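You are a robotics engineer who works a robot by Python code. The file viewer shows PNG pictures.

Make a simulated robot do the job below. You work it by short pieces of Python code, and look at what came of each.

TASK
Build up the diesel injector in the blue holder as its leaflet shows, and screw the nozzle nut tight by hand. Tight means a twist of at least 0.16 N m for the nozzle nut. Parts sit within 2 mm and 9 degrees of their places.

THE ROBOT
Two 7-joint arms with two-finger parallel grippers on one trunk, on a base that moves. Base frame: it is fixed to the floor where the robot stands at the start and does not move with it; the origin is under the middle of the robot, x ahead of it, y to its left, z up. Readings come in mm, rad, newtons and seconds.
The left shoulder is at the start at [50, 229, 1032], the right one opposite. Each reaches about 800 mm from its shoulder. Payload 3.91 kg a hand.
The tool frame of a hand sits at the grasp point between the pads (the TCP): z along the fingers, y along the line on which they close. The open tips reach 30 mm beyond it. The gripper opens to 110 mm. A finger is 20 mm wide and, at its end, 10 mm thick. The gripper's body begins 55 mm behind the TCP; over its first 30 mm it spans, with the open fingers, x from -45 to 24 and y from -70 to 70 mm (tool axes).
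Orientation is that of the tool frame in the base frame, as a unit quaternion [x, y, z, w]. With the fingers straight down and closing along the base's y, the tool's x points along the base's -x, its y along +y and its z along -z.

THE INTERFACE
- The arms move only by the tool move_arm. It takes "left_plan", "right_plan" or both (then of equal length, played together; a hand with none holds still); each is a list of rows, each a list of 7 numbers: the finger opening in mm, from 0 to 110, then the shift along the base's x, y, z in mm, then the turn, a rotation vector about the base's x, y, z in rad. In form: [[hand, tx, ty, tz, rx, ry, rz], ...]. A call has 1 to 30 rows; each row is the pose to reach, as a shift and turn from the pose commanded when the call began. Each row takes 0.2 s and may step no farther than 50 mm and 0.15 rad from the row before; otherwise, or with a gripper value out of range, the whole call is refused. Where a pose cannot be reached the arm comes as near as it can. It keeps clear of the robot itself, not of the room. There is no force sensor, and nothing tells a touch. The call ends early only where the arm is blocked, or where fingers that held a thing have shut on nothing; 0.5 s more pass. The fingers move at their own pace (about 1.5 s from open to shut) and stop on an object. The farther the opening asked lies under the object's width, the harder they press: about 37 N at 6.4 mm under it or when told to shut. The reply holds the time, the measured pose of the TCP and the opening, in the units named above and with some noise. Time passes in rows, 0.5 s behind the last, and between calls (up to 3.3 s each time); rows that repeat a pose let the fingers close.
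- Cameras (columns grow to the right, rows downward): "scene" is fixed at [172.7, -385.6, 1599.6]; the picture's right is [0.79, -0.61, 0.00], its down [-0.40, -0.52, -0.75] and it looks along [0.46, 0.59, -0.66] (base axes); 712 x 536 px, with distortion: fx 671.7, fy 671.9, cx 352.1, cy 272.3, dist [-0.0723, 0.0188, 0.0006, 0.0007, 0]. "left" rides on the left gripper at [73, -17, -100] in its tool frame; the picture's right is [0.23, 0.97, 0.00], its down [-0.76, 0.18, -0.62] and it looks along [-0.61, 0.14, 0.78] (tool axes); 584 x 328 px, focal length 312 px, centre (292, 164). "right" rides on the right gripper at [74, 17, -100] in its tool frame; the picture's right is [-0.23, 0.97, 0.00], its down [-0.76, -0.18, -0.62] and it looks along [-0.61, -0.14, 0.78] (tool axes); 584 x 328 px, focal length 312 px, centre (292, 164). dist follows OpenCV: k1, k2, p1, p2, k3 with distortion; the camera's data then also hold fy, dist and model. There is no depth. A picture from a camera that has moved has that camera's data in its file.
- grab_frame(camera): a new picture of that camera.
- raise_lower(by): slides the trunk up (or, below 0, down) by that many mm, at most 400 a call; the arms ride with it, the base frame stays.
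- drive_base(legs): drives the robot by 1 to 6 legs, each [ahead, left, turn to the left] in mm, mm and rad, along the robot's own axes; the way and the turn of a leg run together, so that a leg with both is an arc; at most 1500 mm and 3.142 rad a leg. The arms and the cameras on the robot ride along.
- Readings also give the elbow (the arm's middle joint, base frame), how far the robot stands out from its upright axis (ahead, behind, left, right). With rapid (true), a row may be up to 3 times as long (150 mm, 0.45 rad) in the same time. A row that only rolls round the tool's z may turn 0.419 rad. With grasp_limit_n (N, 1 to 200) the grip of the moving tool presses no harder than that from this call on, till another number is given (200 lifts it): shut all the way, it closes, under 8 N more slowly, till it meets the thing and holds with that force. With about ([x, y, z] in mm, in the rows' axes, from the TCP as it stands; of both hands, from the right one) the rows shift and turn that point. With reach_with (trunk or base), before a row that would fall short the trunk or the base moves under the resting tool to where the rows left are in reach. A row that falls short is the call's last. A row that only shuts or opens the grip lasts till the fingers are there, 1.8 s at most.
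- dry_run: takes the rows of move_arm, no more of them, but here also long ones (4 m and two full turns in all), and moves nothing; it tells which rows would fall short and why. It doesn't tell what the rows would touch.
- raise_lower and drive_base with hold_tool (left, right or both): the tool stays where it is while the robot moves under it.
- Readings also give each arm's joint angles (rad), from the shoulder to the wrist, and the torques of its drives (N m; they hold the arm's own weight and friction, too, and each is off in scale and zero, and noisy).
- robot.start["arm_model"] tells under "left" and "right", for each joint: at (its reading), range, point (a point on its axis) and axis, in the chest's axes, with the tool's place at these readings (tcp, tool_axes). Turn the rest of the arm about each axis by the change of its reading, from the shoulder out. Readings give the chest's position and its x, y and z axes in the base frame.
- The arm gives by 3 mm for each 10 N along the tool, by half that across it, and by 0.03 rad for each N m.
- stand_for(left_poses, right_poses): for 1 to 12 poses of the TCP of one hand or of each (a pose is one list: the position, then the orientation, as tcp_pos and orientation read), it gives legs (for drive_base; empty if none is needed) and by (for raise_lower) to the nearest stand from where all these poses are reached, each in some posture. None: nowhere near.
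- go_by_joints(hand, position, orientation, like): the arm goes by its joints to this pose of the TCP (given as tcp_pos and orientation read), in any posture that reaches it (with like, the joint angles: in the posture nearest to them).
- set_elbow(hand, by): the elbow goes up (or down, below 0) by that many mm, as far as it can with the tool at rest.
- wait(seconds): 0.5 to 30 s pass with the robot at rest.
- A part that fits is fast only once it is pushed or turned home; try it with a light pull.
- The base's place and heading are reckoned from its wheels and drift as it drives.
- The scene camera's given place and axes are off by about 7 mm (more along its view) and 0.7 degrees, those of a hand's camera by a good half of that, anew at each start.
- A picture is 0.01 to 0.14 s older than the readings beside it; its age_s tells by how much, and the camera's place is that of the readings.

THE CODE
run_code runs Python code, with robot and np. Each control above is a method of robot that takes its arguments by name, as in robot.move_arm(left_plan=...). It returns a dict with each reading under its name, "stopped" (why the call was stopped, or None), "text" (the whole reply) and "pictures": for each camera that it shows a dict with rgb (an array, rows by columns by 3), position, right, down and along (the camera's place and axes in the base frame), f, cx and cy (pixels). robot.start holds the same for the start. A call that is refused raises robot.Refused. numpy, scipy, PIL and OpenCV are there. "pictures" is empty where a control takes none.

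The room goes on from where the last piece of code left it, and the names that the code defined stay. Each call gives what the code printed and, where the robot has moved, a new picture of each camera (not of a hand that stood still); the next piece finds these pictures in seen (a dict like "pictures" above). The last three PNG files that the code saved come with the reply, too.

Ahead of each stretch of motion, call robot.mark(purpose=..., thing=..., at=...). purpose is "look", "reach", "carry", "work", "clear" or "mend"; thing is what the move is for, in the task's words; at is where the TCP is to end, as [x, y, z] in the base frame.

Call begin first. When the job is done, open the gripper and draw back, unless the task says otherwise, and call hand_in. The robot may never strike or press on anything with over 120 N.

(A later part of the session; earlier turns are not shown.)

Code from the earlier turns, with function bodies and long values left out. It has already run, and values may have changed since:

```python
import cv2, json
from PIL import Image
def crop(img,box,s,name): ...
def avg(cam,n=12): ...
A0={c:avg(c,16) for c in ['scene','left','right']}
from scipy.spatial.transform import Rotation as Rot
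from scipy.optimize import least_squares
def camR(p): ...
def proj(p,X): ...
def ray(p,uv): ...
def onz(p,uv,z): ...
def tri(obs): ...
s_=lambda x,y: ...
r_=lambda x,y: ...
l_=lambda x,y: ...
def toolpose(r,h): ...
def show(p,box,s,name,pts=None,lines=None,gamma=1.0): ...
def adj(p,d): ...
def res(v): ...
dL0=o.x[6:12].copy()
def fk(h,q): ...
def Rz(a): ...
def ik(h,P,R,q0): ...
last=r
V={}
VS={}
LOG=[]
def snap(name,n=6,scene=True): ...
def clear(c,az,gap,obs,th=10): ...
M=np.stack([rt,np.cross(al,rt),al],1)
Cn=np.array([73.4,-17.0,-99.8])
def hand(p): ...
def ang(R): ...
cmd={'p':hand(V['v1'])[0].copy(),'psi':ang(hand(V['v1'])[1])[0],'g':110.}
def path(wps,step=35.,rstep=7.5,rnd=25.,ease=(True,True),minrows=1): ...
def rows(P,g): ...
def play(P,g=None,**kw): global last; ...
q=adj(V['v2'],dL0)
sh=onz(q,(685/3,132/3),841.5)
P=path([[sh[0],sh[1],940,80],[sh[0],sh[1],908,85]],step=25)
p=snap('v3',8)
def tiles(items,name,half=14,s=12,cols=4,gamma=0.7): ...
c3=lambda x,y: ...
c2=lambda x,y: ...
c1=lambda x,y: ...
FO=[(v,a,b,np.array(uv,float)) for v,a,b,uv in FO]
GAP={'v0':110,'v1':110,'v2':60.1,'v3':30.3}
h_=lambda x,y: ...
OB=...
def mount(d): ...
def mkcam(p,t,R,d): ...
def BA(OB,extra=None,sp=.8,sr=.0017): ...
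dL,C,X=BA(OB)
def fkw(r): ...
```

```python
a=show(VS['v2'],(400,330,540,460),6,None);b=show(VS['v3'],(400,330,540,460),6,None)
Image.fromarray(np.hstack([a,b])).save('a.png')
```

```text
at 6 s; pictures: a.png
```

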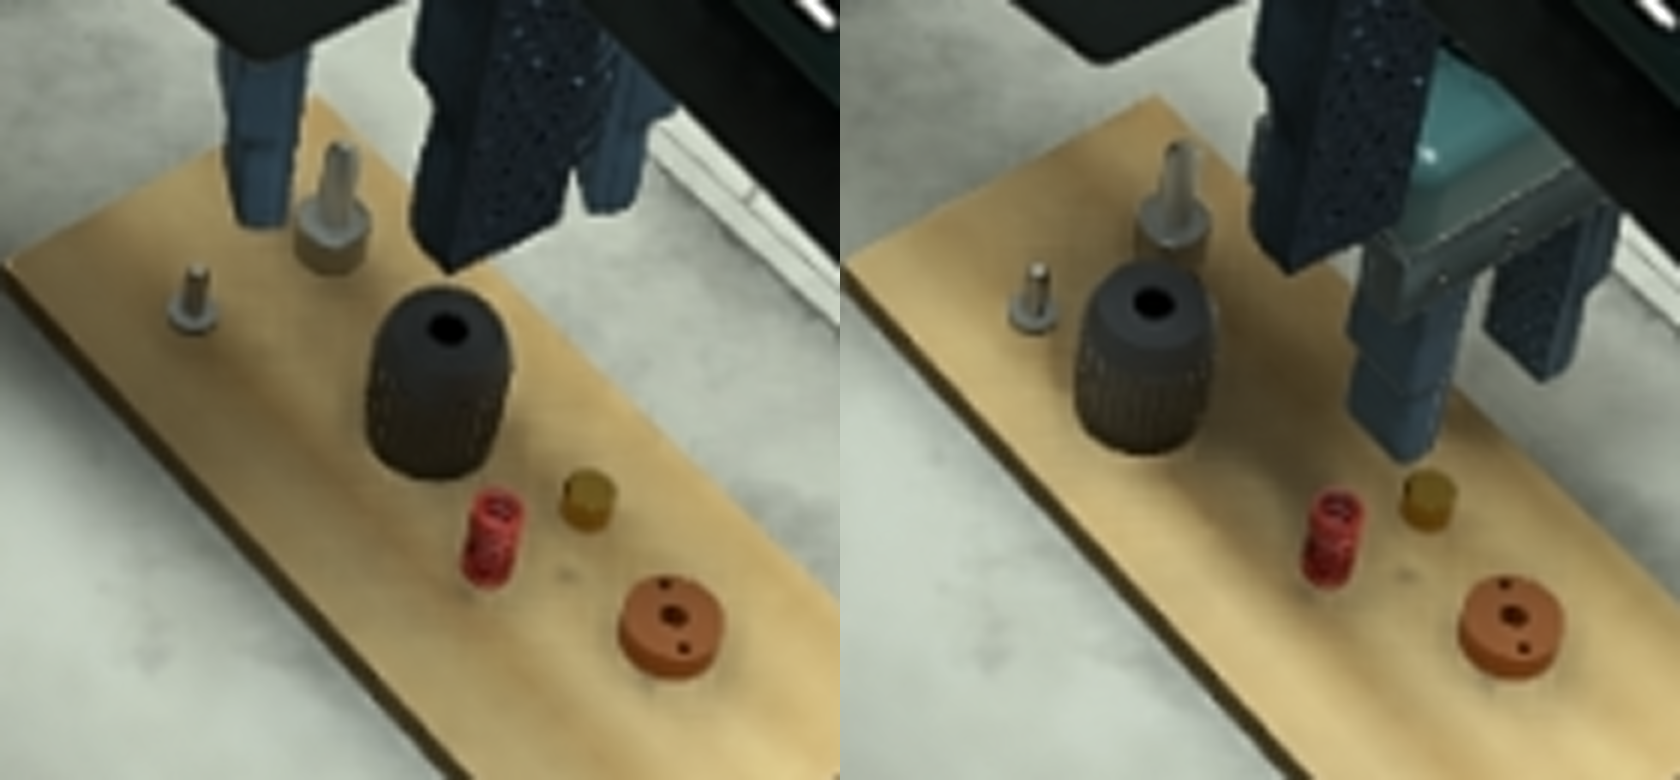

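```python
hand_cam=hand
def hand(p):
    if 'r' in p: return fkw(p['r'])
    return hand_cam(p)
del OB['nut_top']['v3']
FO=[f for i,f in enumerate(FO) if i not in (3,4)]
dL,C,X=BA(OB,sp=.35,sr=.001)
print('nut now',tri([(C['S'],(400+(1154-840)/6,330+303/6)),(C['v3'],c3(905,1024))]))
```

```text
cost 32.41970117336908 n 112
d [-6.08 -1.24 -4.03] [ 0.2  -0.06 -0.09] sd [0.3  0.28 0.66] [0.1 0.1 0.1] fing [-0.54  1.02] cam [  75.41  -23.71 -102.18]
v0 [ 1.23 -0.72  0.  ] [-0.  -0.   0.1] [ 269.5   109.41 1187.23]
v1 [ 0.03  0.01 -0.05] [ 0.    0.02 -0.02] [ 436.69    9.68 1187.26]
v2 [-0.32  0.11 -0.04] [0.02 0.01 0.01] [ 611.34  -60.03 1000.57]
v3 [ 0.24 -0.09  0.09] [-0.   -0.01  0.  ] [666.96 -80.09 908.37]
nut_top [657.16 -39.26 866.72] {'S': [0.0, -0.1], 'v0': [0.0, -0.1], 'v1': [0.1, 0.3], 'v2': [0.1, -0.1]}
disc_top [ 657.31 -114.76  837.76] {'S': [0.1, -0.1], 'v1': [-0.0, 0.0], 'v3': [0.0, 0.0]}
disc_h1 [ 662.16 -107.53  837.77] {'S': [-0.0, -0.0], 'v1': [0.2, 0.2], 'v2': [0.1, 0.0], 'v3': [0.0, -0.1]}
disc_h2 [ 652.52 -121.96  837.77] {'S': [-0.1, 0.0], 'v1': [-0.4, -0.1], 'v3': [-0.1, 0.0]}
shim_top [668.2  -79.04 837.54] {'S': [0.1, -0.0], 'v1': [0.0, 0.2], 'v2': [0.2, 0.2], 'v3': [0.0, -0.2]}
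spring_top [639.02 -75.52 851.33] {'S': [-0.1, 0.4], 'v0': [0.2, -0.1], 'v1': [-0.0, 0.1], 'v2': [-0.3, -0.1], 'v3': [0.1, 0.2]}
pin_top [635.45  20.14 846.58] {'S': [-0.0, 0.1], 'v0': [-0.1, 0.1], 'v1': [0.2, 0.3], 'v2': [-0.1, -0.2]}
pin_fl [635.5   20.1  832.56] {'S': [-0.1, -0.4], 'v0': [-0.0, 0.1], 'v1': [0.2, -0.1], 'v2': [0.0, -0.4]}
noz_top [677.46  15.8  866.52] {'S': [0.1, 0.1], 'v1': [-0.0, -0.3], 'v2': [-0.3, 0.2]}
noz_sh [677.52  15.77 838.72] {'S': [-0.2, 0.0], 'v0': [-0.1, 0.1], 'v1': [0.1, 0.1], 'v2': [0.0, -0.1]}
board_nl [610.79  62.56 827.87] {'S': [-0.1, -0.2], 'v0': [-0.0, 0.2], 'v1': [0.1, 0.6], 'v2': [0.2, -0.5]}
board_fl [710.59  54.54 827.88] {'S': [-0.2, -0.1], 'v1': [-0.1, -0.1], 'v2': [-0.1, -0.0]}
board_fr [ 691.97 -165.73  827.88] {'S': [0.3, -0.0], 'v1': [0.3, -0.8]}
knot [652.22 -88.09 827.87] {'S': [-0.0, 0.2], 'v2': [-0.2, -0.6], 'v3': [-0.1, 0.5]}
leaf_c [ 780.16 -108.9   864.02] {'S': [0.2, 0.0], 'v1': [-0.4, -0.0], 'v2': [0.3, 0.0], 'v3': [-0.1, 0.0]}
leaf_x1 [767.99 -40.01 830.42] {'S': [-0.5, -0.0], 'v1': [-0.1, -0.4], 'v2': [-0.3, 0.1]}
leaf_x2 [804.16 -46.81 912.27] {'S': [0.1, 0.7], 'v2': [0.0, 0.2]}
bolt_nr [647.82 153.7  834.68] {'S': [0.3, 0.2], 'v0': [0.2, -0.1], 'v1': [-0.1, -0.1], 'v2': [0.0, 0.4]}
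bolt_fr [708.77 148.34 834.68] {'S': [0.1, -0.3], 'v1': [-0.0, -0.4]}
plate_nr [633.47 141.9  828.06] {'S': [-0.1, 0.0], 'v0': [-0.1, -0.1], 'v1': [-0.1, -0.3], 'v2': [-0.2, 0.4]}
blk_nr [655.31 170.42 858.62] {'S': [0.1, 0.8], 'v1': [0.3, 0.2]}
blk_fr [704.28 168.51 858.61] {'S': [-0.2, -0.1], 'v1': [-0.2, 0.1]}
body_top [682.9  197.83 917.71] {'S': [-0.0, 0.0], 'v1': [0.0, 0.0]}
[[-0.0, 0.2], [-0.0, -0.2], [-0.2, 0.2], [0.3, -0.2], [0.1, -0.0], [0.0, 0.2], [-0.0, -0.5], [-0.2, 0.2]]
nut now (array([637.99, -14.57, 866.69]), [array([-0.03, -0.01]), array([ 0.03, -0.05])])
at 6 s; pictures: none, as the robot has not moved
```

```python
from scipy.ndimage import map_coordinates, gaussian_filter1d
def circ(c,r,a0=0,a1=360,n=60,R=None):
    a=np.radians(np.linspace(a0,a1,n)); P=np.stack([r*np.cos(a),r*np.sin(a),0*a],1)
    return np.array(c,float)+(P if R is None else P@R.T)
def edges(p,U,w=2.,thr=4):
    T=np.gradient(U,axis=0);N=np.stack([T[:,1],-T[:,0]],1);N/=np.linalg.norm(N,axis=1)[:,None]
    s=np.arange(-w-1,w+1.01,.1);Q=U[:,None]+s[None,:,None]*N[:,None]-.5
    I=np.stack([map_coordinates(np.asarray(p['rgb'],np.float32)[...,k],[Q[...,1],Q[...,0]],order=3,mode='nearest') for k in range(3)],-1)
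    G=np.linalg.norm(gaussian_filter1d(I,4,axis=1,order=1),axis=-1)*10
    G[:,np.abs(s)>w]=0; j=G.argmax(1); ok=(G.max(1)>thr)&(np.abs(s[j])<w-.15)
    return U+s[j][:,None]*N,N,ok
def efit(model,x0,ws=(2,1.2,1.0),prior=None):
    x=np.array(x0,float)
    for w in ws:
        E=[edges(p,proj(p,P),w) for p,P in model(x)]
        def f(x):
            e=np.concatenate([(((proj(p,P)-e[0])*e[1]).sum(1))[e[2]] for (p,P),e in zip(model(x),E)])
            return e if prior is None else np.r_[e,prior(x)]
        o=least_squares(f,x,loss='cauchy',f_scale=.3);x=o.x
    print('  efit',x,'mad %.2f'%np.median(np.abs(o.fun)),len(o.fun))
    return x
c3v,c2v=C['v3'],C['v2']
x=efit(lambda x:[(c3v,circ([x[0],x[1],837.77],x[2])),(c3v,circ([x[0],x[1],837.77],x[3],n=25))],[657.3,-114.8,12,3]);disc=x
h1=efit(lambda x:[(c3v,circ([x[0],x[1],837.77],x[2],n=20))],[662.16,-107.53,1.3])
h2=efit(lambda x:[(c3v,circ([x[0],x[1],837.77],x[2],n=20))],[652.52,-121.96,1.3])
print('holes',np.linalg.norm(h1[:2]-h2[:2]),np.degrees(np.arctan2(*(h1-h2)[1::-1])),(h1+h2)/2)
shim=efit(lambda x:[(c3v,circ([x[0],x[1],837.0],x[2],10,160)),(c3v,circ([x[0],x[1],828.6],x[2],190,340))],[668.2,-79,5.8])
spr=efit(lambda x:[(c2v,circ([x[0],x[1],851],x[2],-40,110)),(c2v,circ([x[0],x[1],828.6],x[2],140,290)),(c3v,circ([x[0],x[1],828.6],x[2],205,380))],[639,-75.5,5.8])
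L=lambda c,cs:[proj(c,k) for k in cs]
cs=[circ([*shim[:2],z],shim[2]) for z in (837,828.6)];cp=[circ([*spr[:2],z],spr[2]) for z in (851,828.6)]
cd=[circ([*disc[:2],z],disc[2]) for z in (837.8,827.9)]+[circ([*h[:2],837.8],h[2]) for h in (h1,h2)]
cn=[circ([677.5,15.8,z],r) for z,r in((827.9,9),(838.7,9),(864,4))];cpin=[circ([635.5,20.1,z],r) for z,r in((827.9,5.5),(832,5.5),(846.6,2.3))]
tiles([('shim',c3v,proj(c3v,[*shim[:2],833])[0],L(c3v,cs)),('spr',c3v,proj(c3v,[*spr[:2],840])[0],L(c3v,cp)),('disc',c3v,proj(c3v,[*disc[:2],836])[0],L(c3v,cd)),
('spr',c2v,proj(c2v,[*spr[:2],840])[0],L(c2v,cp)),('noz',c2v,proj(c2v,[677.5,15.8,845])[0],L(c2v,cn)),('pin',c2v,proj(c2v,[635.5,20,836])[0],L(c2v,cpin))],'a.png',half=27,s=10,cols=3)
```

```text
efit [ 657.3  -114.68   11.54    2.92] mad 0.10 85
  efit [ 662.11 -107.4     1.1 ] mad 0.07 20
  efit [ 652.42 -121.83    1.11] mad 0.01 20
holes 17.386136933085968 56.12001577261798 [ 657.26 -114.61    1.1 ]
  efit [668.05 -78.61   6.  ] mad 0.10 105
  efit [638.67 -75.42   5.35] mad 0.10 123
at 6 s; pictures: a.png
```

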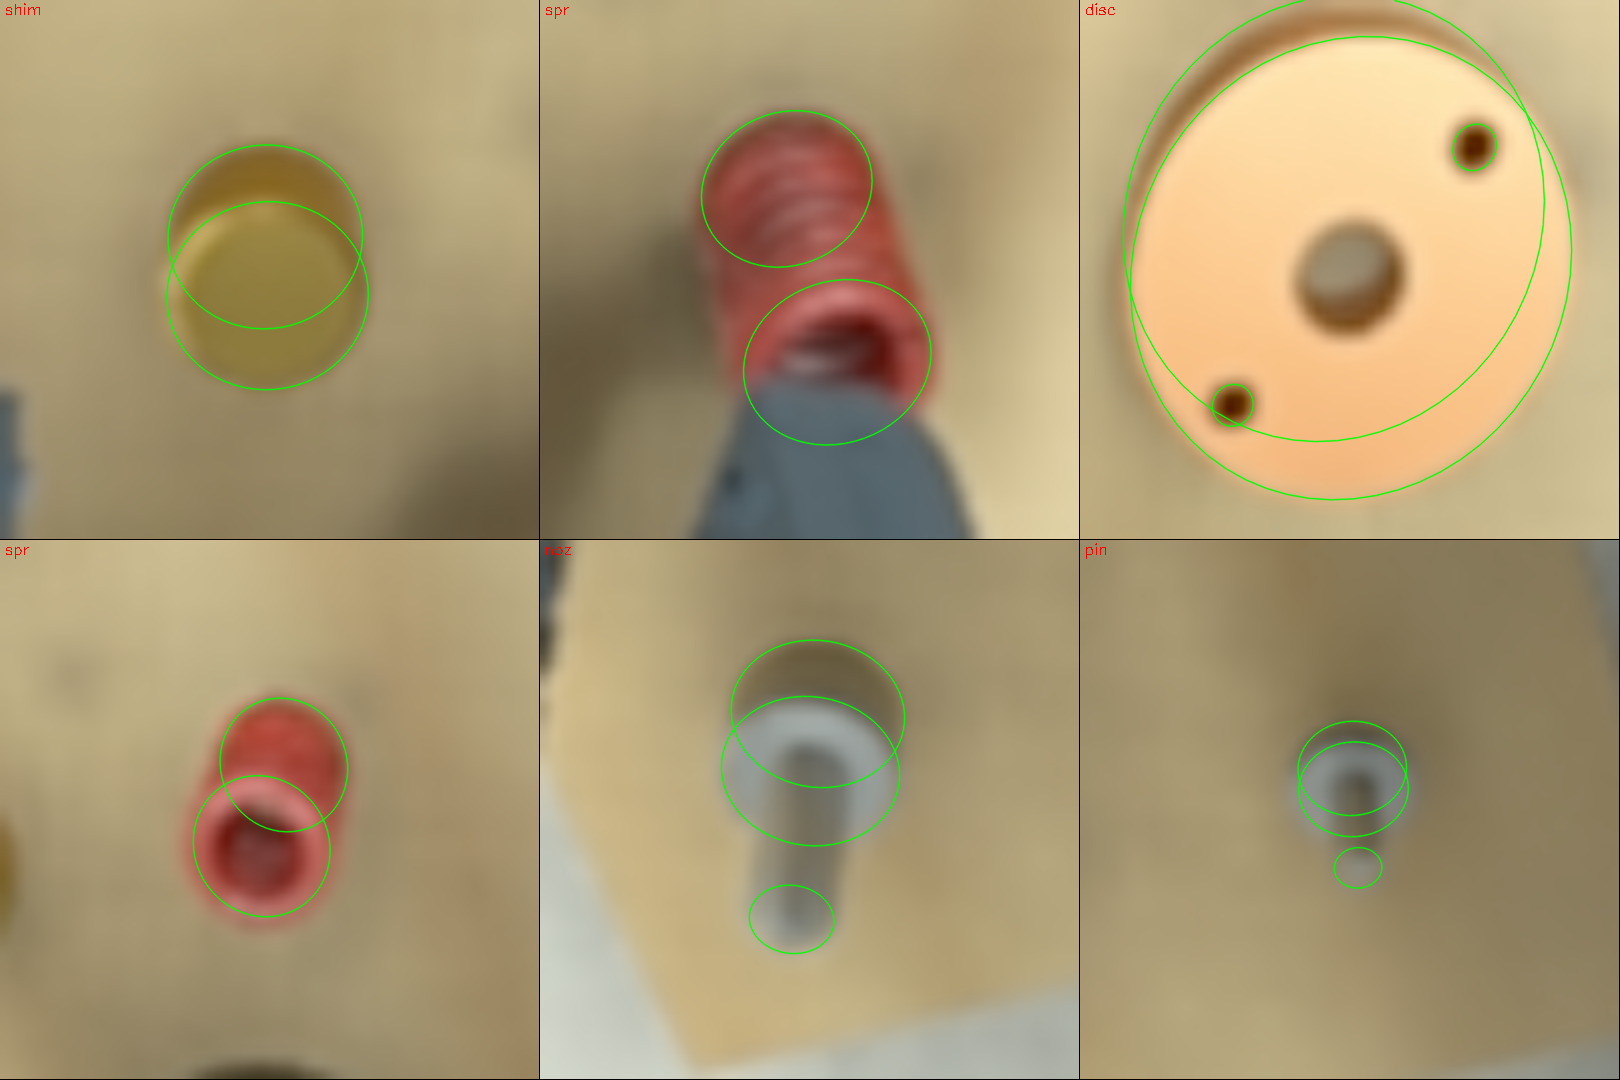

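```python
def cam(name,dt=None):
    t,R=fkw(V[name]['r']); return mkcam(V[name],t+(0 if dt is None else dt),R,dL)
def snap(name,n=6,scene=True):
    p=avg('left',n); p['r']={k:v for k,v in last.items() if k not in('pictures',)}; p['cmd']=dict(cmd); V[name]=p
    if scene:
        VS[name]=avg('scene',n)
        for k in ('position','right','down','along'): VS[name][k]=C['S'][k]
    t,R=fkw(last); print(name,'fk',t,'fk-cmd',t-cmd['p'],round(ang(R)[0],2),ang(R)[1])
    return cam(name)
robot.mark(purpose="reach",thing="shim (part 2)",at=[668.0,-78.8,862.5])
P=path([[668.0,-78.8,890,85],[668.0,-78.8,862.5,85]],step=12)
play(P,18)
c=snap('v4')
cs=[circ([668.1,-78.9,z],6) for z in (837.3,828.2)]
show(c,(230,20,400,170),8,'a.png',lines=L(c,cs+cd+[circ([639,-75.5,851.3],5.8)]))
```

```text
t 7.9 stopped None rows 6 cmd [668.  -78.8 862.5] 85.0 | is [669.18 -79.   861.59] err [ 1.18 -0.2  -0.91] ang 85.09 [ 0.18 -0.25] gap 18.3
   q [1.953, 0.25, -2.08, 1.412, -1.122, 1.257, -0.51] tq [15.23, 1.11, 5.68, -2.33, 0.1, 0.04, -0.12] chest [156.3, -59.0, 1032.4] tcp [668.0, -79.7, 862.7]
v4 fk [668.26 -78.26 862.12] fk-cmd [ 0.26  0.54 -0.38] 85.19 [ 0.15 -0.14]
at 8 s; pictures: scene, left, a.png
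```

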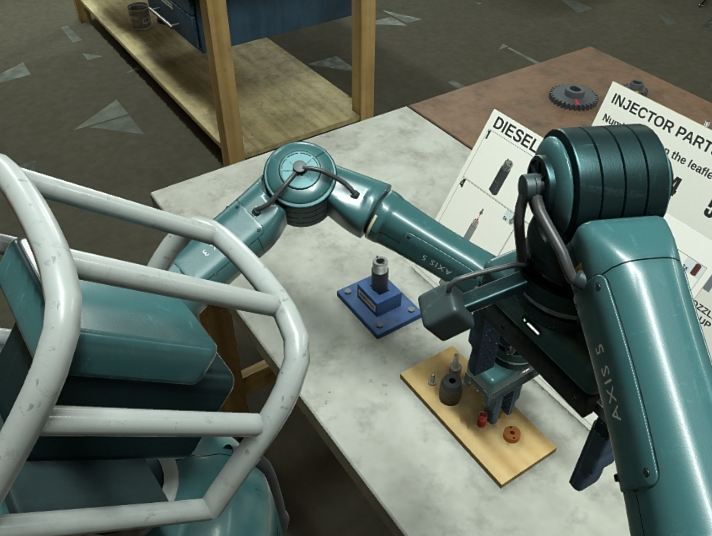

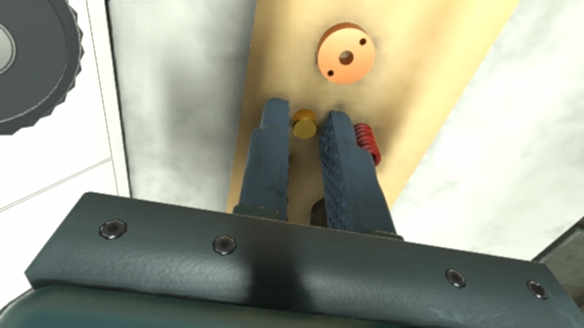

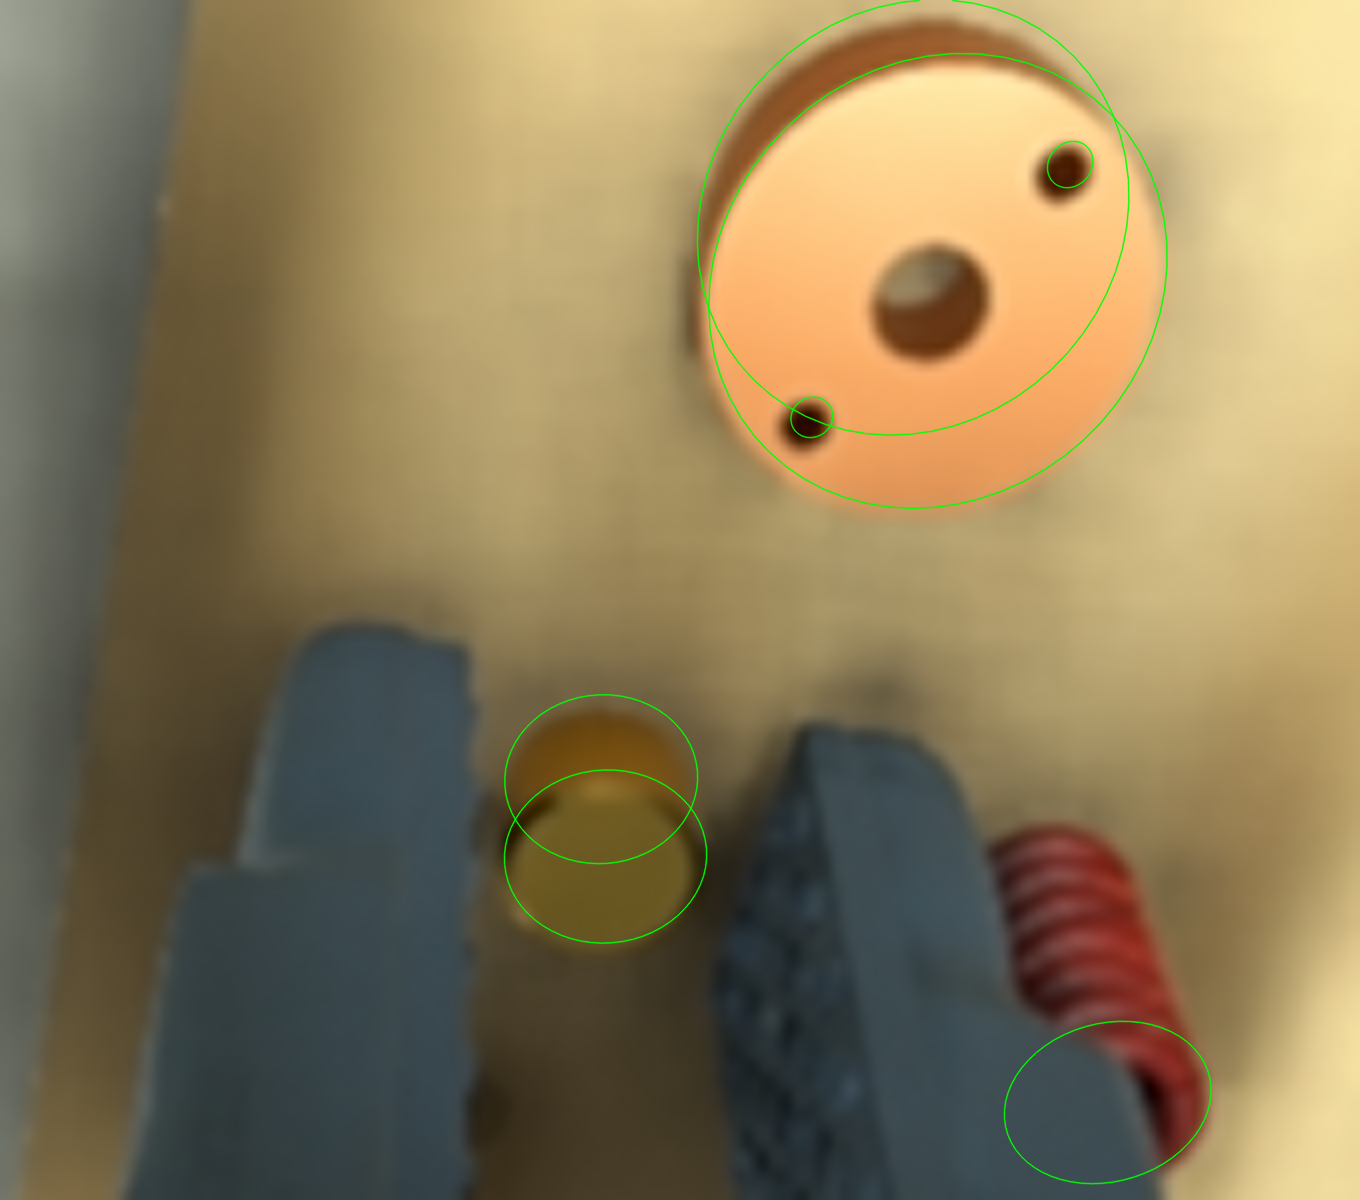

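```python
c4=lambda x,y:(230+x/8,20+y/8)
def hand(p):
    if 'r' not in p: return hand_cam(p)
    t,R=fkw(p['r']); t2,R2=hand_cam(p)
    R=Rot.from_matrix([R,R,R2]).mean().as_matrix()
    if 'cmd' in p and np.abs(p['cmd']['p']-t).max()<1.0: t=(t+p['cmd']['p'])/2
    return t,R
def cam(name,dt=None):
    t,R=hand(V[name]); return mkcam(V[name],t+(0 if dt is None else dt),R,dL)
V['v2']['cmd']=LOG[0][0];V['v3']['cmd']=LOG[1][0]
for k,uv in dict(disc_top=c4(930,303),disc_h1=c4(805,426),disc_h2=c4(1063,174),shim_top=c4(601,872)).items(): OB[k]['v4']=uv
GAP['v4']=18.2;FO+=[('v4',1,-1,np.array(c4(471,649))),('v4',1,1,np.array(c4(802,722))),('v4',-1,1,np.array(c4(711,972)))]
dL,C,X=BA(OB,sp=.3,sr=.001)
c=C['v4']
x=efit(lambda x:[(k,circ([x[0],x[1],x[2]],x[4],a0,a1)) for k,a0,a1 in((C['v4'],0,360),(C['v3'],0,360))]+[(k,circ([x[0],x[1],x[3]],x[4],230,350)) for k in (C['v4'],C['v3'])],[*X['disc_top'],830,11.5])
x=efit(lambda x:[(k,circ([x[0],x[1],x[2]],x[4],0,170)) for k in(C['v4'],C['v3'])]+[(k,circ([x[0],x[1],x[3]],x[4],180,350)) for k in (C['v4'],C['v3'])],[*X['shim_top'],829,6])
```

```text
cost 35.50209781292128 n 126
d [-6.05 -1.37 -3.93] [ 0.14 -0.07 -0.09] sd [0.28 0.25 0.52] [0.09 0.09 0.1 ] fing [-0.55  0.98] cam [  75.45  -23.69 -102.02]
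v0 [ 0.96 -0.67 -0.01] [-0.    0.    0.09] [ 269.24  109.46 1187.23]
v1 [ 0.04  0.   -0.05] [ 0.    0.02 -0.02] [ 436.7     9.67 1187.26]
v2 [-0.26  0.08  0.  ] [0.02 0.01 0.01] [ 611.57  -59.99 1000.31]
v3 [0.22 0.06 0.21] [ 0.   -0.01  0.01] [666.94 -79.9  908.35]
v4 [-0.02 -0.13 -0.14] [-0.  0. -0.] [668.11 -78.66 862.17]
nut_top [657.29 -39.21 866.99] {'S': [0.1, -0.1], 'v0': [0.0, -0.2], 'v1': [0.1, 0.3], 'v2': [0.1, -0.1]}
disc_top [ 657.4  -114.57  838.08] {'S': [0.1, -0.1], 'v1': [-0.0, 0.1], 'v3': [0.0, -0.0], 'v4': [0.0, 0.0]}
disc_h1 [ 662.24 -107.33  838.1 ] {'S': [-0.1, -0.0], 'v1': [0.3, 0.2], 'v2': [0.1, -0.0], 'v3': [-0.0, -0.1], 'v4': [0.0, 0.0]}
disc_h2 [ 652.58 -121.74  838.1 ] {'S': [-0.2, 0.1], 'v1': [-0.3, -0.1], 'v3': [-0.0, 0.0], 'v4': [-0.0, 0.0]}
shim_top [668.2  -78.94 838.21] {'S': [0.1, -0.1], 'v1': [-0.0, 0.3], 'v2': [0.2, 0.2], 'v3': [0.1, 0.0], 'v4': [-0.0, -0.2]}
spring_top [639.13 -75.41 851.67] {'S': [-0.1, 0.5], 'v0': [0.3, -0.0], 'v1': [-0.0, 0.2], 'v2': [-0.3, -0.2], 'v3': [0.0, 0.3]}
pin_top [635.69  20.19 846.79] {'S': [-0.0, 0.1], 'v0': [-0.1, 0.1], 'v1': [0.2, 0.3], 'v2': [-0.1, -0.2]}
pin_fl [635.74  20.16 832.78] {'S': [-0.1, -0.4], 'v0': [-0.0, 0.1], 'v1': [0.2, -0.1], 'v2': [0.0, -0.4]}
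noz_top [677.62  15.84 866.71] {'S': [0.1, 0.2], 'v1': [-0.0, -0.3], 'v2': [-0.3, 0.2]}
noz_sh [677.68  15.81 839.  ] {'S': [-0.2, 0.1], 'v0': [-0.1, 0.1], 'v1': [0.1, 0.1], 'v2': [0.0, -0.1]}
board_nl [611.08  62.6  828.15] {'S': [-0.1, -0.2], 'v0': [-0.0, 0.2], 'v1': [0.1, 0.6], 'v2': [0.2, -0.5]}
board_fl [710.72  54.56 828.16] {'S': [-0.2, -0.1], 'v1': [-0.1, -0.1], 'v2': [-0.1, 0.0]}
board_fr [ 692.01 -165.46  828.17] {'S': [0.3, -0.0], 'v1': [0.3, -0.8]}
knot [652.31 -87.91 828.16] {'S': [-0.1, 0.2], 'v2': [-0.2, -0.6], 'v3': [-0.2, 0.5]}
leaf_c [ 779.75 -108.78  864.56] {'S': [0.2, 0.0], 'v1': [-0.5, -0.1], 'v2': [0.3, -0.0], 'v3': [-0.1, 0.0]}
leaf_x1 [767.87 -39.95 830.82] {'S': [-0.5, -0.0], 'v1': [-0.1, -0.4], 'v2': [-0.3, 0.1]}
leaf_x2 [804.02 -46.8  912.38] {'S': [0.1, 0.7], 'v2': [0.0, 0.2]}
bolt_nr [648.13 153.75 834.85] {'S': [0.3, 0.2], 'v0': [0.2, -0.1], 'v1': [-0.1, -0.1], 'v2': [0.0, 0.4]}
bolt_fr [709.02 148.37 834.85] {'S': [0.1, -0.3], 'v1': [-0.1, -0.4]}
plate_nr [633.79 141.96 828.24] {'S': [-0.1, 0.0], 'v0': [-0.1, -0.1], 'v1': [-0.1, -0.3], 'v2': [-0.2, 0.4]}
blk_nr [655.73 170.53 858.6 ] {'S': [0.1, 0.8], 'v1': [0.3, 0.2]}
blk_fr [704.69 168.62 858.59] {'S': [-0.2, -0.1], 'v1': [-0.2, 0.0]}
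body_top [683.51 198.08 917.44] {'S': [-0.0, 0.0], 'v1': [0.0, 0.0]}
[[-0.0, 0.1], [-0.0, -0.3], [-0.1, 0.1], [0.2, -0.3], [0.1, -0.1], [0.1, 0.1], [-0.1, -0.6], [-0.2, 0.1], [-0.0, 0.3], [-0.1, -0.0], [0.2, 0.8]]
  efit [ 657.04 -113.97  836.16  828.2    11.62] mad 0.10 233
  efit [668.06 -77.91 836.15 827.82   6.01] mad 0.13 222
at 8 s; pictures: none, as the robot has not moved
```

```python
def seg(a,b,t0=0,t1=1,n=40): return np.array(a,float)+np.linspace(t0,t1,n)[:,None]*(np.array(b,float)-a)
def bm(x):
    z=x[0];fl=[x[1],54.5,z];fr=[x[2],-165.5,z];l0=[611,x[3],z];l1=[710.7,x[4],z]
    return [(C['v1'],seg(fl,fr,.5,.95)),(C['v1'],seg(fl,fr,.02,.13,10)),(C['v2'],seg(fl,fr,.03,.2,15)),(C['v2'],seg(fl,fr,.45,.7,20)),(C['v3'],seg(fl,fr,.62,.8,20)),(C['v4'],seg(fl,fr,.65,.85,20)),
    (C['v1'],seg(l0,l1,.1,.9)),(C['v2'],seg(l0,l1,.1,.9))]
bx=efit(bm,[829,710.7,692,62.6,54.5])
bx=efit(lambda x:bm(np.r_[x,0,0])[:6],[829,710.7,692])
bx=efit(lambda x:bm(np.r_[x[0],0,0,x[1:]])[6:],[829,62.6,54.5])
x=efit(lambda x:[(k,circ([x[0],x[1],x[2]],x[4],a0,a1)) for k,a0,a1 in((C['v4'],0,360),(C['v3'],0,360),(C['v1'],-100,60),(C['S'],-50,110))]+[(k,circ([x[0],x[1],x[3]],x[4],a0,a1)) for k,a0,a1 in ((C['v4'],230,350),(C['v3'],230,350),(C['v1'],80,240),(C['S'],130,290))],[*X['disc_top'],830,11.5])
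x=efit(lambda x:[(k,circ([x[0],x[1],x[2]],x[4],a0,a0+160)) for k,a0 in((C['v4'],10),(C['v3'],10),(C['v2'],-50),(C['v1'],-95))]+[(k,circ([x[0],x[1],x[3]],x[4],a0+180,a0+340)) for k,a0 in((C['v4'],10),(C['v3'],10),(C['v2'],-50),(C['v1'],-95))],[*X['shim_top'],830,6])
```

```text
efit [828.98 710.71 692.58  62.53  54.16] mad 0.10 203
  efit [829.4  710.49 692.61] mad 0.10 123
  efit [828.43  62.82  54.44] mad 0.10 80
  efit [ 657.36 -114.48  837.73  829.91   11.47] mad 0.11 473
  efit [668.39 -79.07 838.17 830.22   5.95] mad 0.20 461
at 8 s; pictures: none, as the robot has not moved
```

```python
robot.mark(purpose="reach",thing="shim (part 2)",at=[668.2,-78.9,864.1])
play([[668.2,-78.9,864.1,85]]*2,[18,0],grasp_limit_n=15)
c=snap('v5')
cs=[circ([668.3,-79.0,z],6) for z in (837.9,830.1)];cd=[circ([657.38,-114.53,z],11.5) for z in (837.9,830)]
show(c,(230,20,400,170),8,'a.png',lines=L(c,cs+cd))
```

```text
t 9.2 stopped None rows 2 cmd [668.2 -78.9 864.1] 85.0 | is [668.35 -80.03 865.51] err [ 0.15 -1.13  1.41] ang 85.27 [ 0.12 -0.25] gap 11.0
   q [1.957, 0.25, -2.077, 1.412, -1.121, 1.26, -0.51] tq [15.01, 1.0, 5.32, -2.23, 0.0, 0.04, -0.12] chest [156.2, -59.0, 1032.4] tcp [667.8, -79.2, 864.8]
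v5 fk [668.32 -78.85 864.76] fk-cmd [0.12 0.05 0.66] 85.15 [ 0.09 -0.27]
at 9 s; pictures: scene, left, a.png
```

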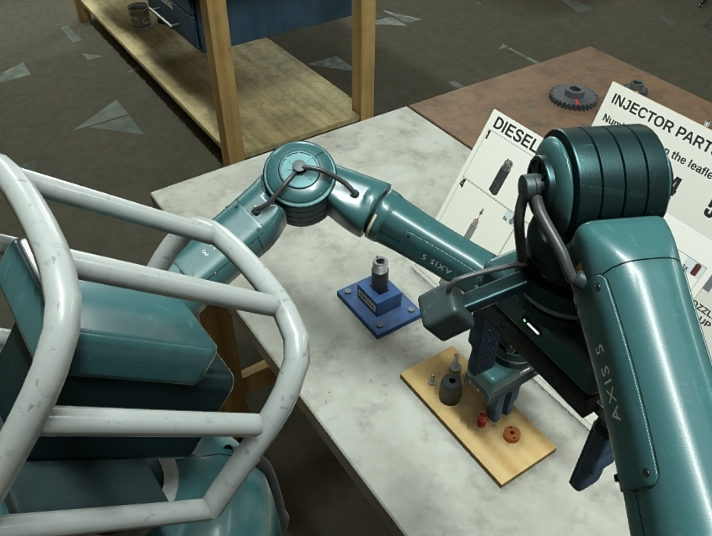

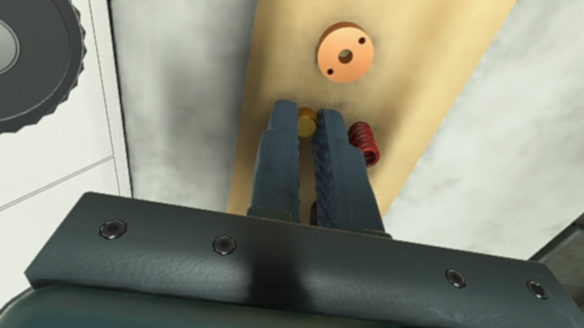

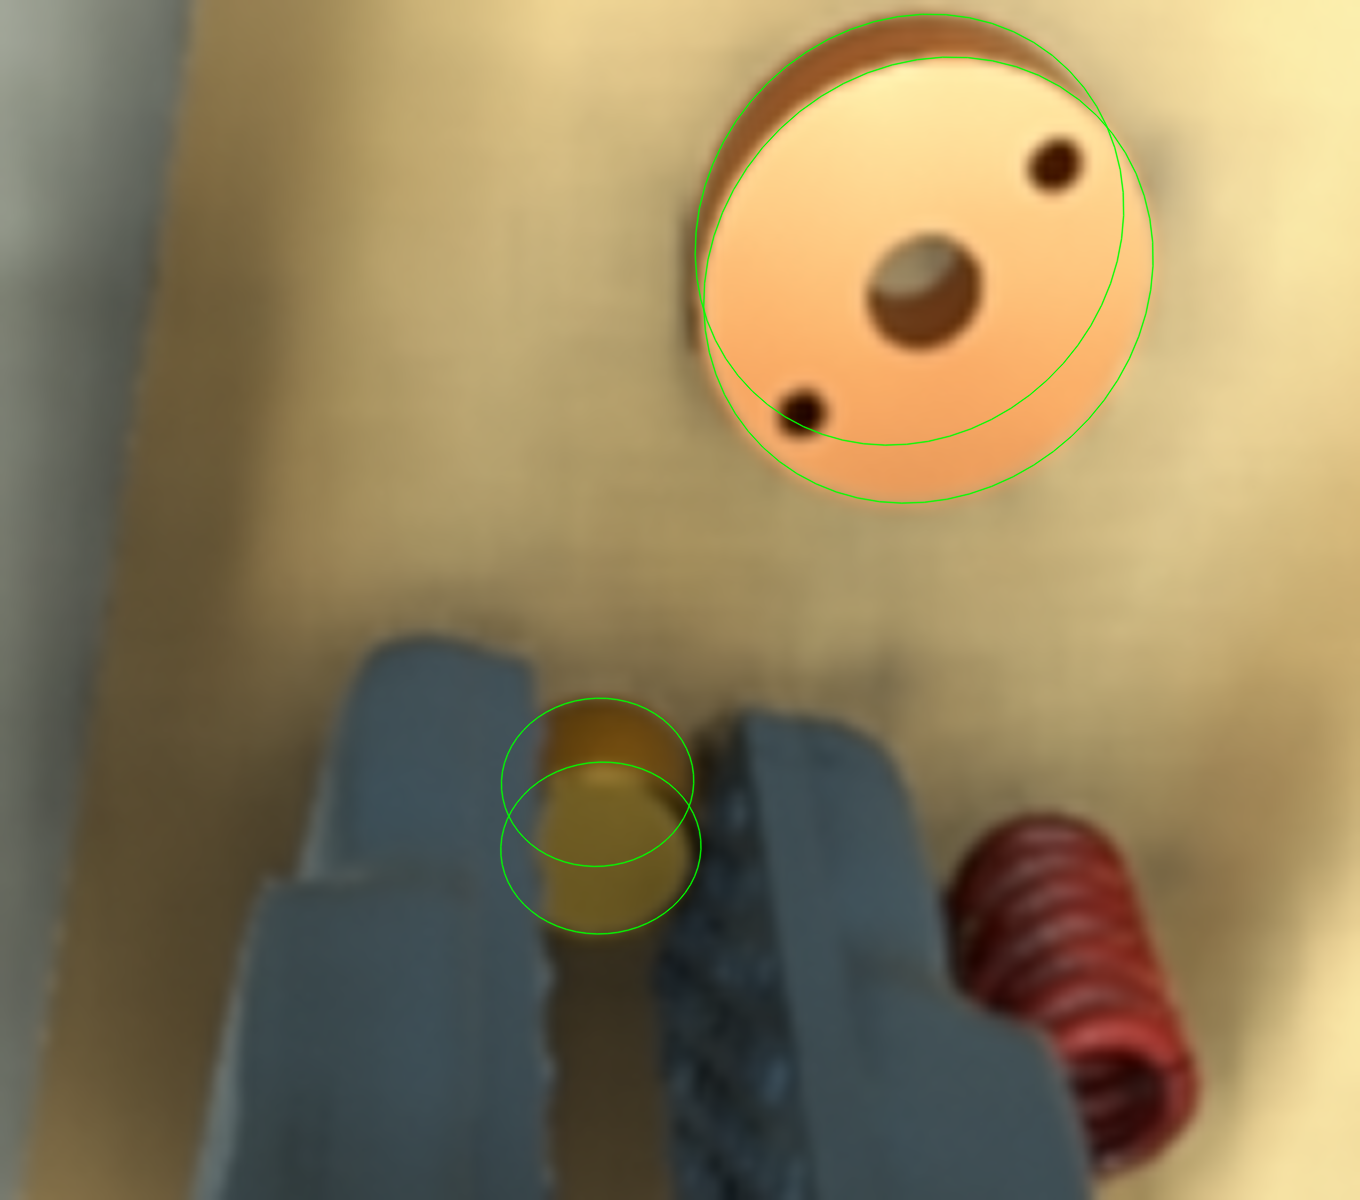

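```python
robot.mark(purpose="carry",thing="shim (part 2)",at=[683,198,948])
P=path([[668.2,-78.9,935,85],[645,115,1000,85]],step=35,rnd=35)
play(P)
c=snap('v6')
show(c,(120,40,420,230),5,'a.png',lines=L(c,[circ(X['body_top'],11.5)]))
```

```text
t 11.7 stopped None rows 10 cmd [ 645.  115. 1000.] 85.0 | is [645.8  114.7  999.21] err [ 0.8  -0.3  -0.79] ang 85.13 [ 0.13 -0.29] gap 11.0
   q [2.304, 0.799, -2.075, 1.682, -1.084, 1.58, -0.747] tq [11.5, -3.37, 5.9, -2.69, 0.15, 0.07, -0.04] chest [156.3, -59.1, 1031.9] tcp [645.5, 114.5, 1001.1]
v6 fk [ 645.02  115.84 1000.17] fk-cmd [0.02 0.84 0.17] 85.2 [ 0.13 -0.12]
at 12 s; pictures: scene, left, a.png
```

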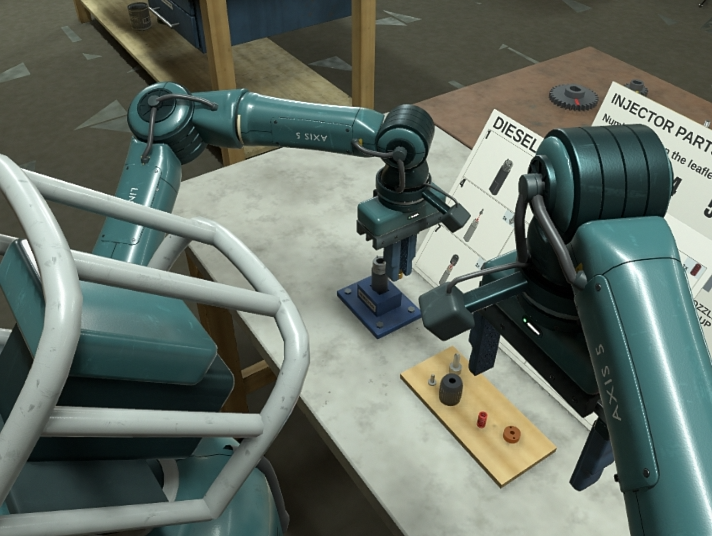

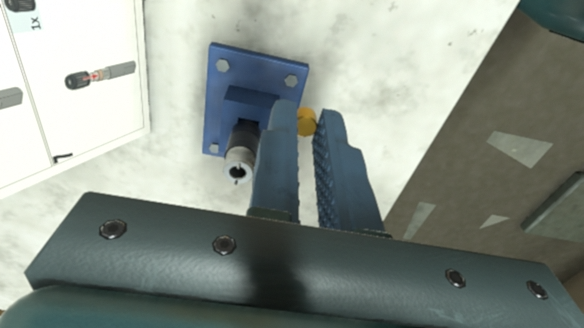

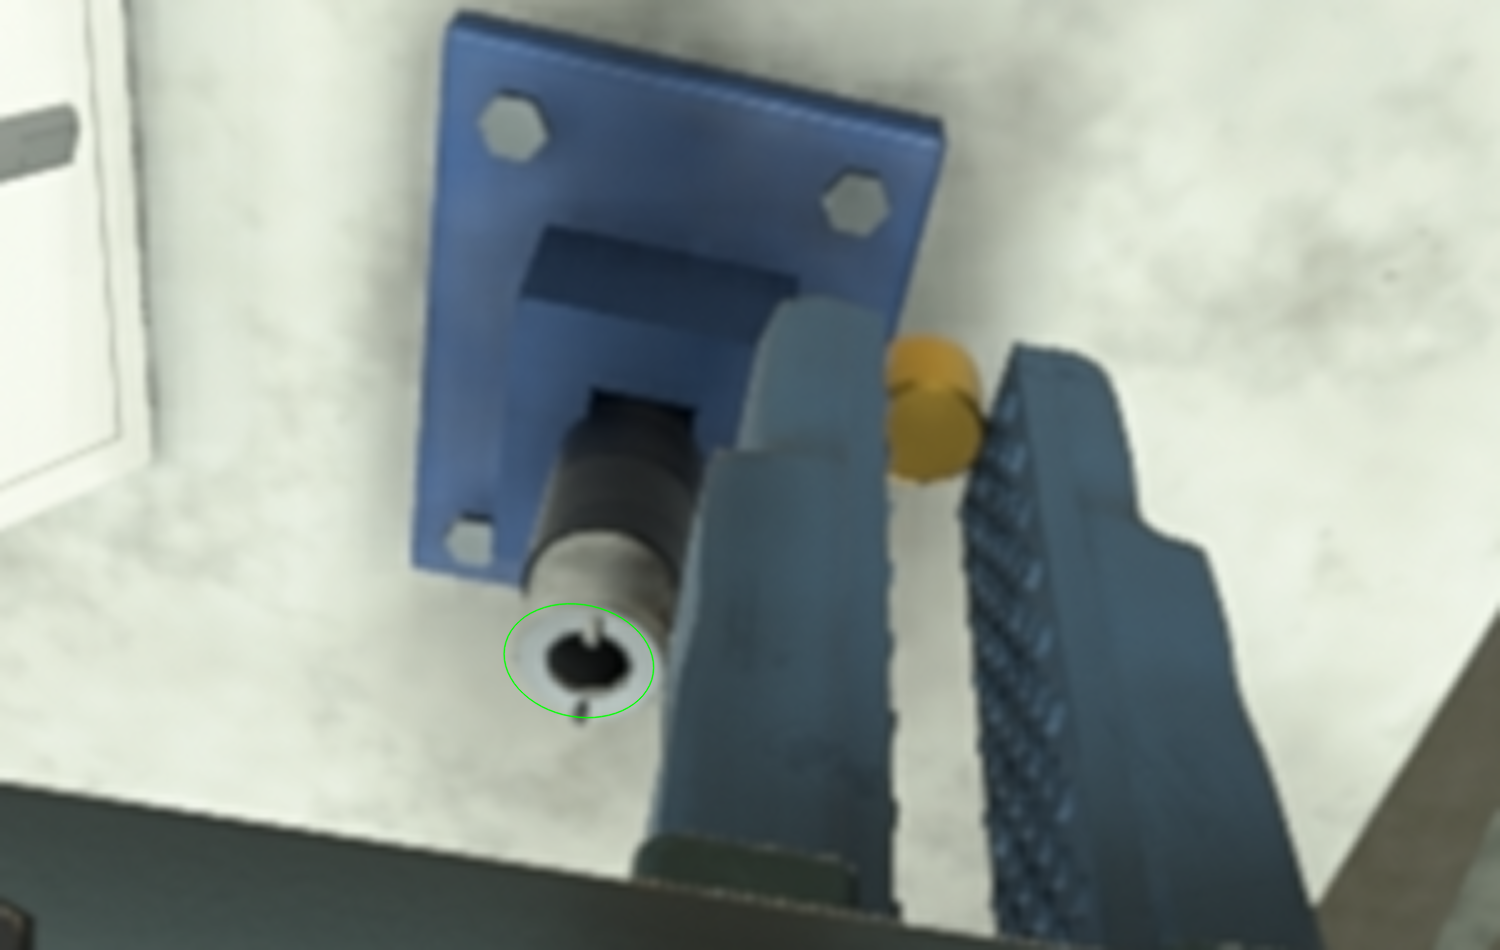

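```python
c6=lambda x,y:(120+x/5,40+y/5)
bt=tri([(C['S'],OB['body_top']['S']),(C['v1'],OB['body_top']['v1']),(c,c6(588,661))]);print(bt)
P=path([[bt[0][0],bt[0][1],997,85]],step=30)
play(P)
c=snap('v7')
show(c,(220,0,400,150),8,'a.png')
show(V['v6'],(215,140,265,195),20,'b.png')
```

```text
(array([682.22, 196.94, 918.76]), [array([-0.17,  0.11]), array([-0.23, -0.04]), array([-0.29,  0.46])])
t 13.7 stopped None rows 6 cmd [682.22 196.94 997.  ] 85.0 | is [682.97 197.58 996.73] err [ 0.75  0.64 -0.27] ang 85.18 [ 0.12 -0.14] gap 11.0
   q [2.292, 0.904, -2.124, 1.524, -1.157, 1.637, -0.991] tq [12.65, -5.01, 6.11, -1.97, 0.09, -0.01, -0.07] chest [156.3, -59.0, 1031.6] tcp [682.8, 196.4, 998.2]
v7 fk [681.51 197.3  997.64] fk-cmd [-0.71  0.36  0.64] 85.25 [ 0.23 -0.16]
at 14 s; pictures: scene, left, a.png, b.png
```

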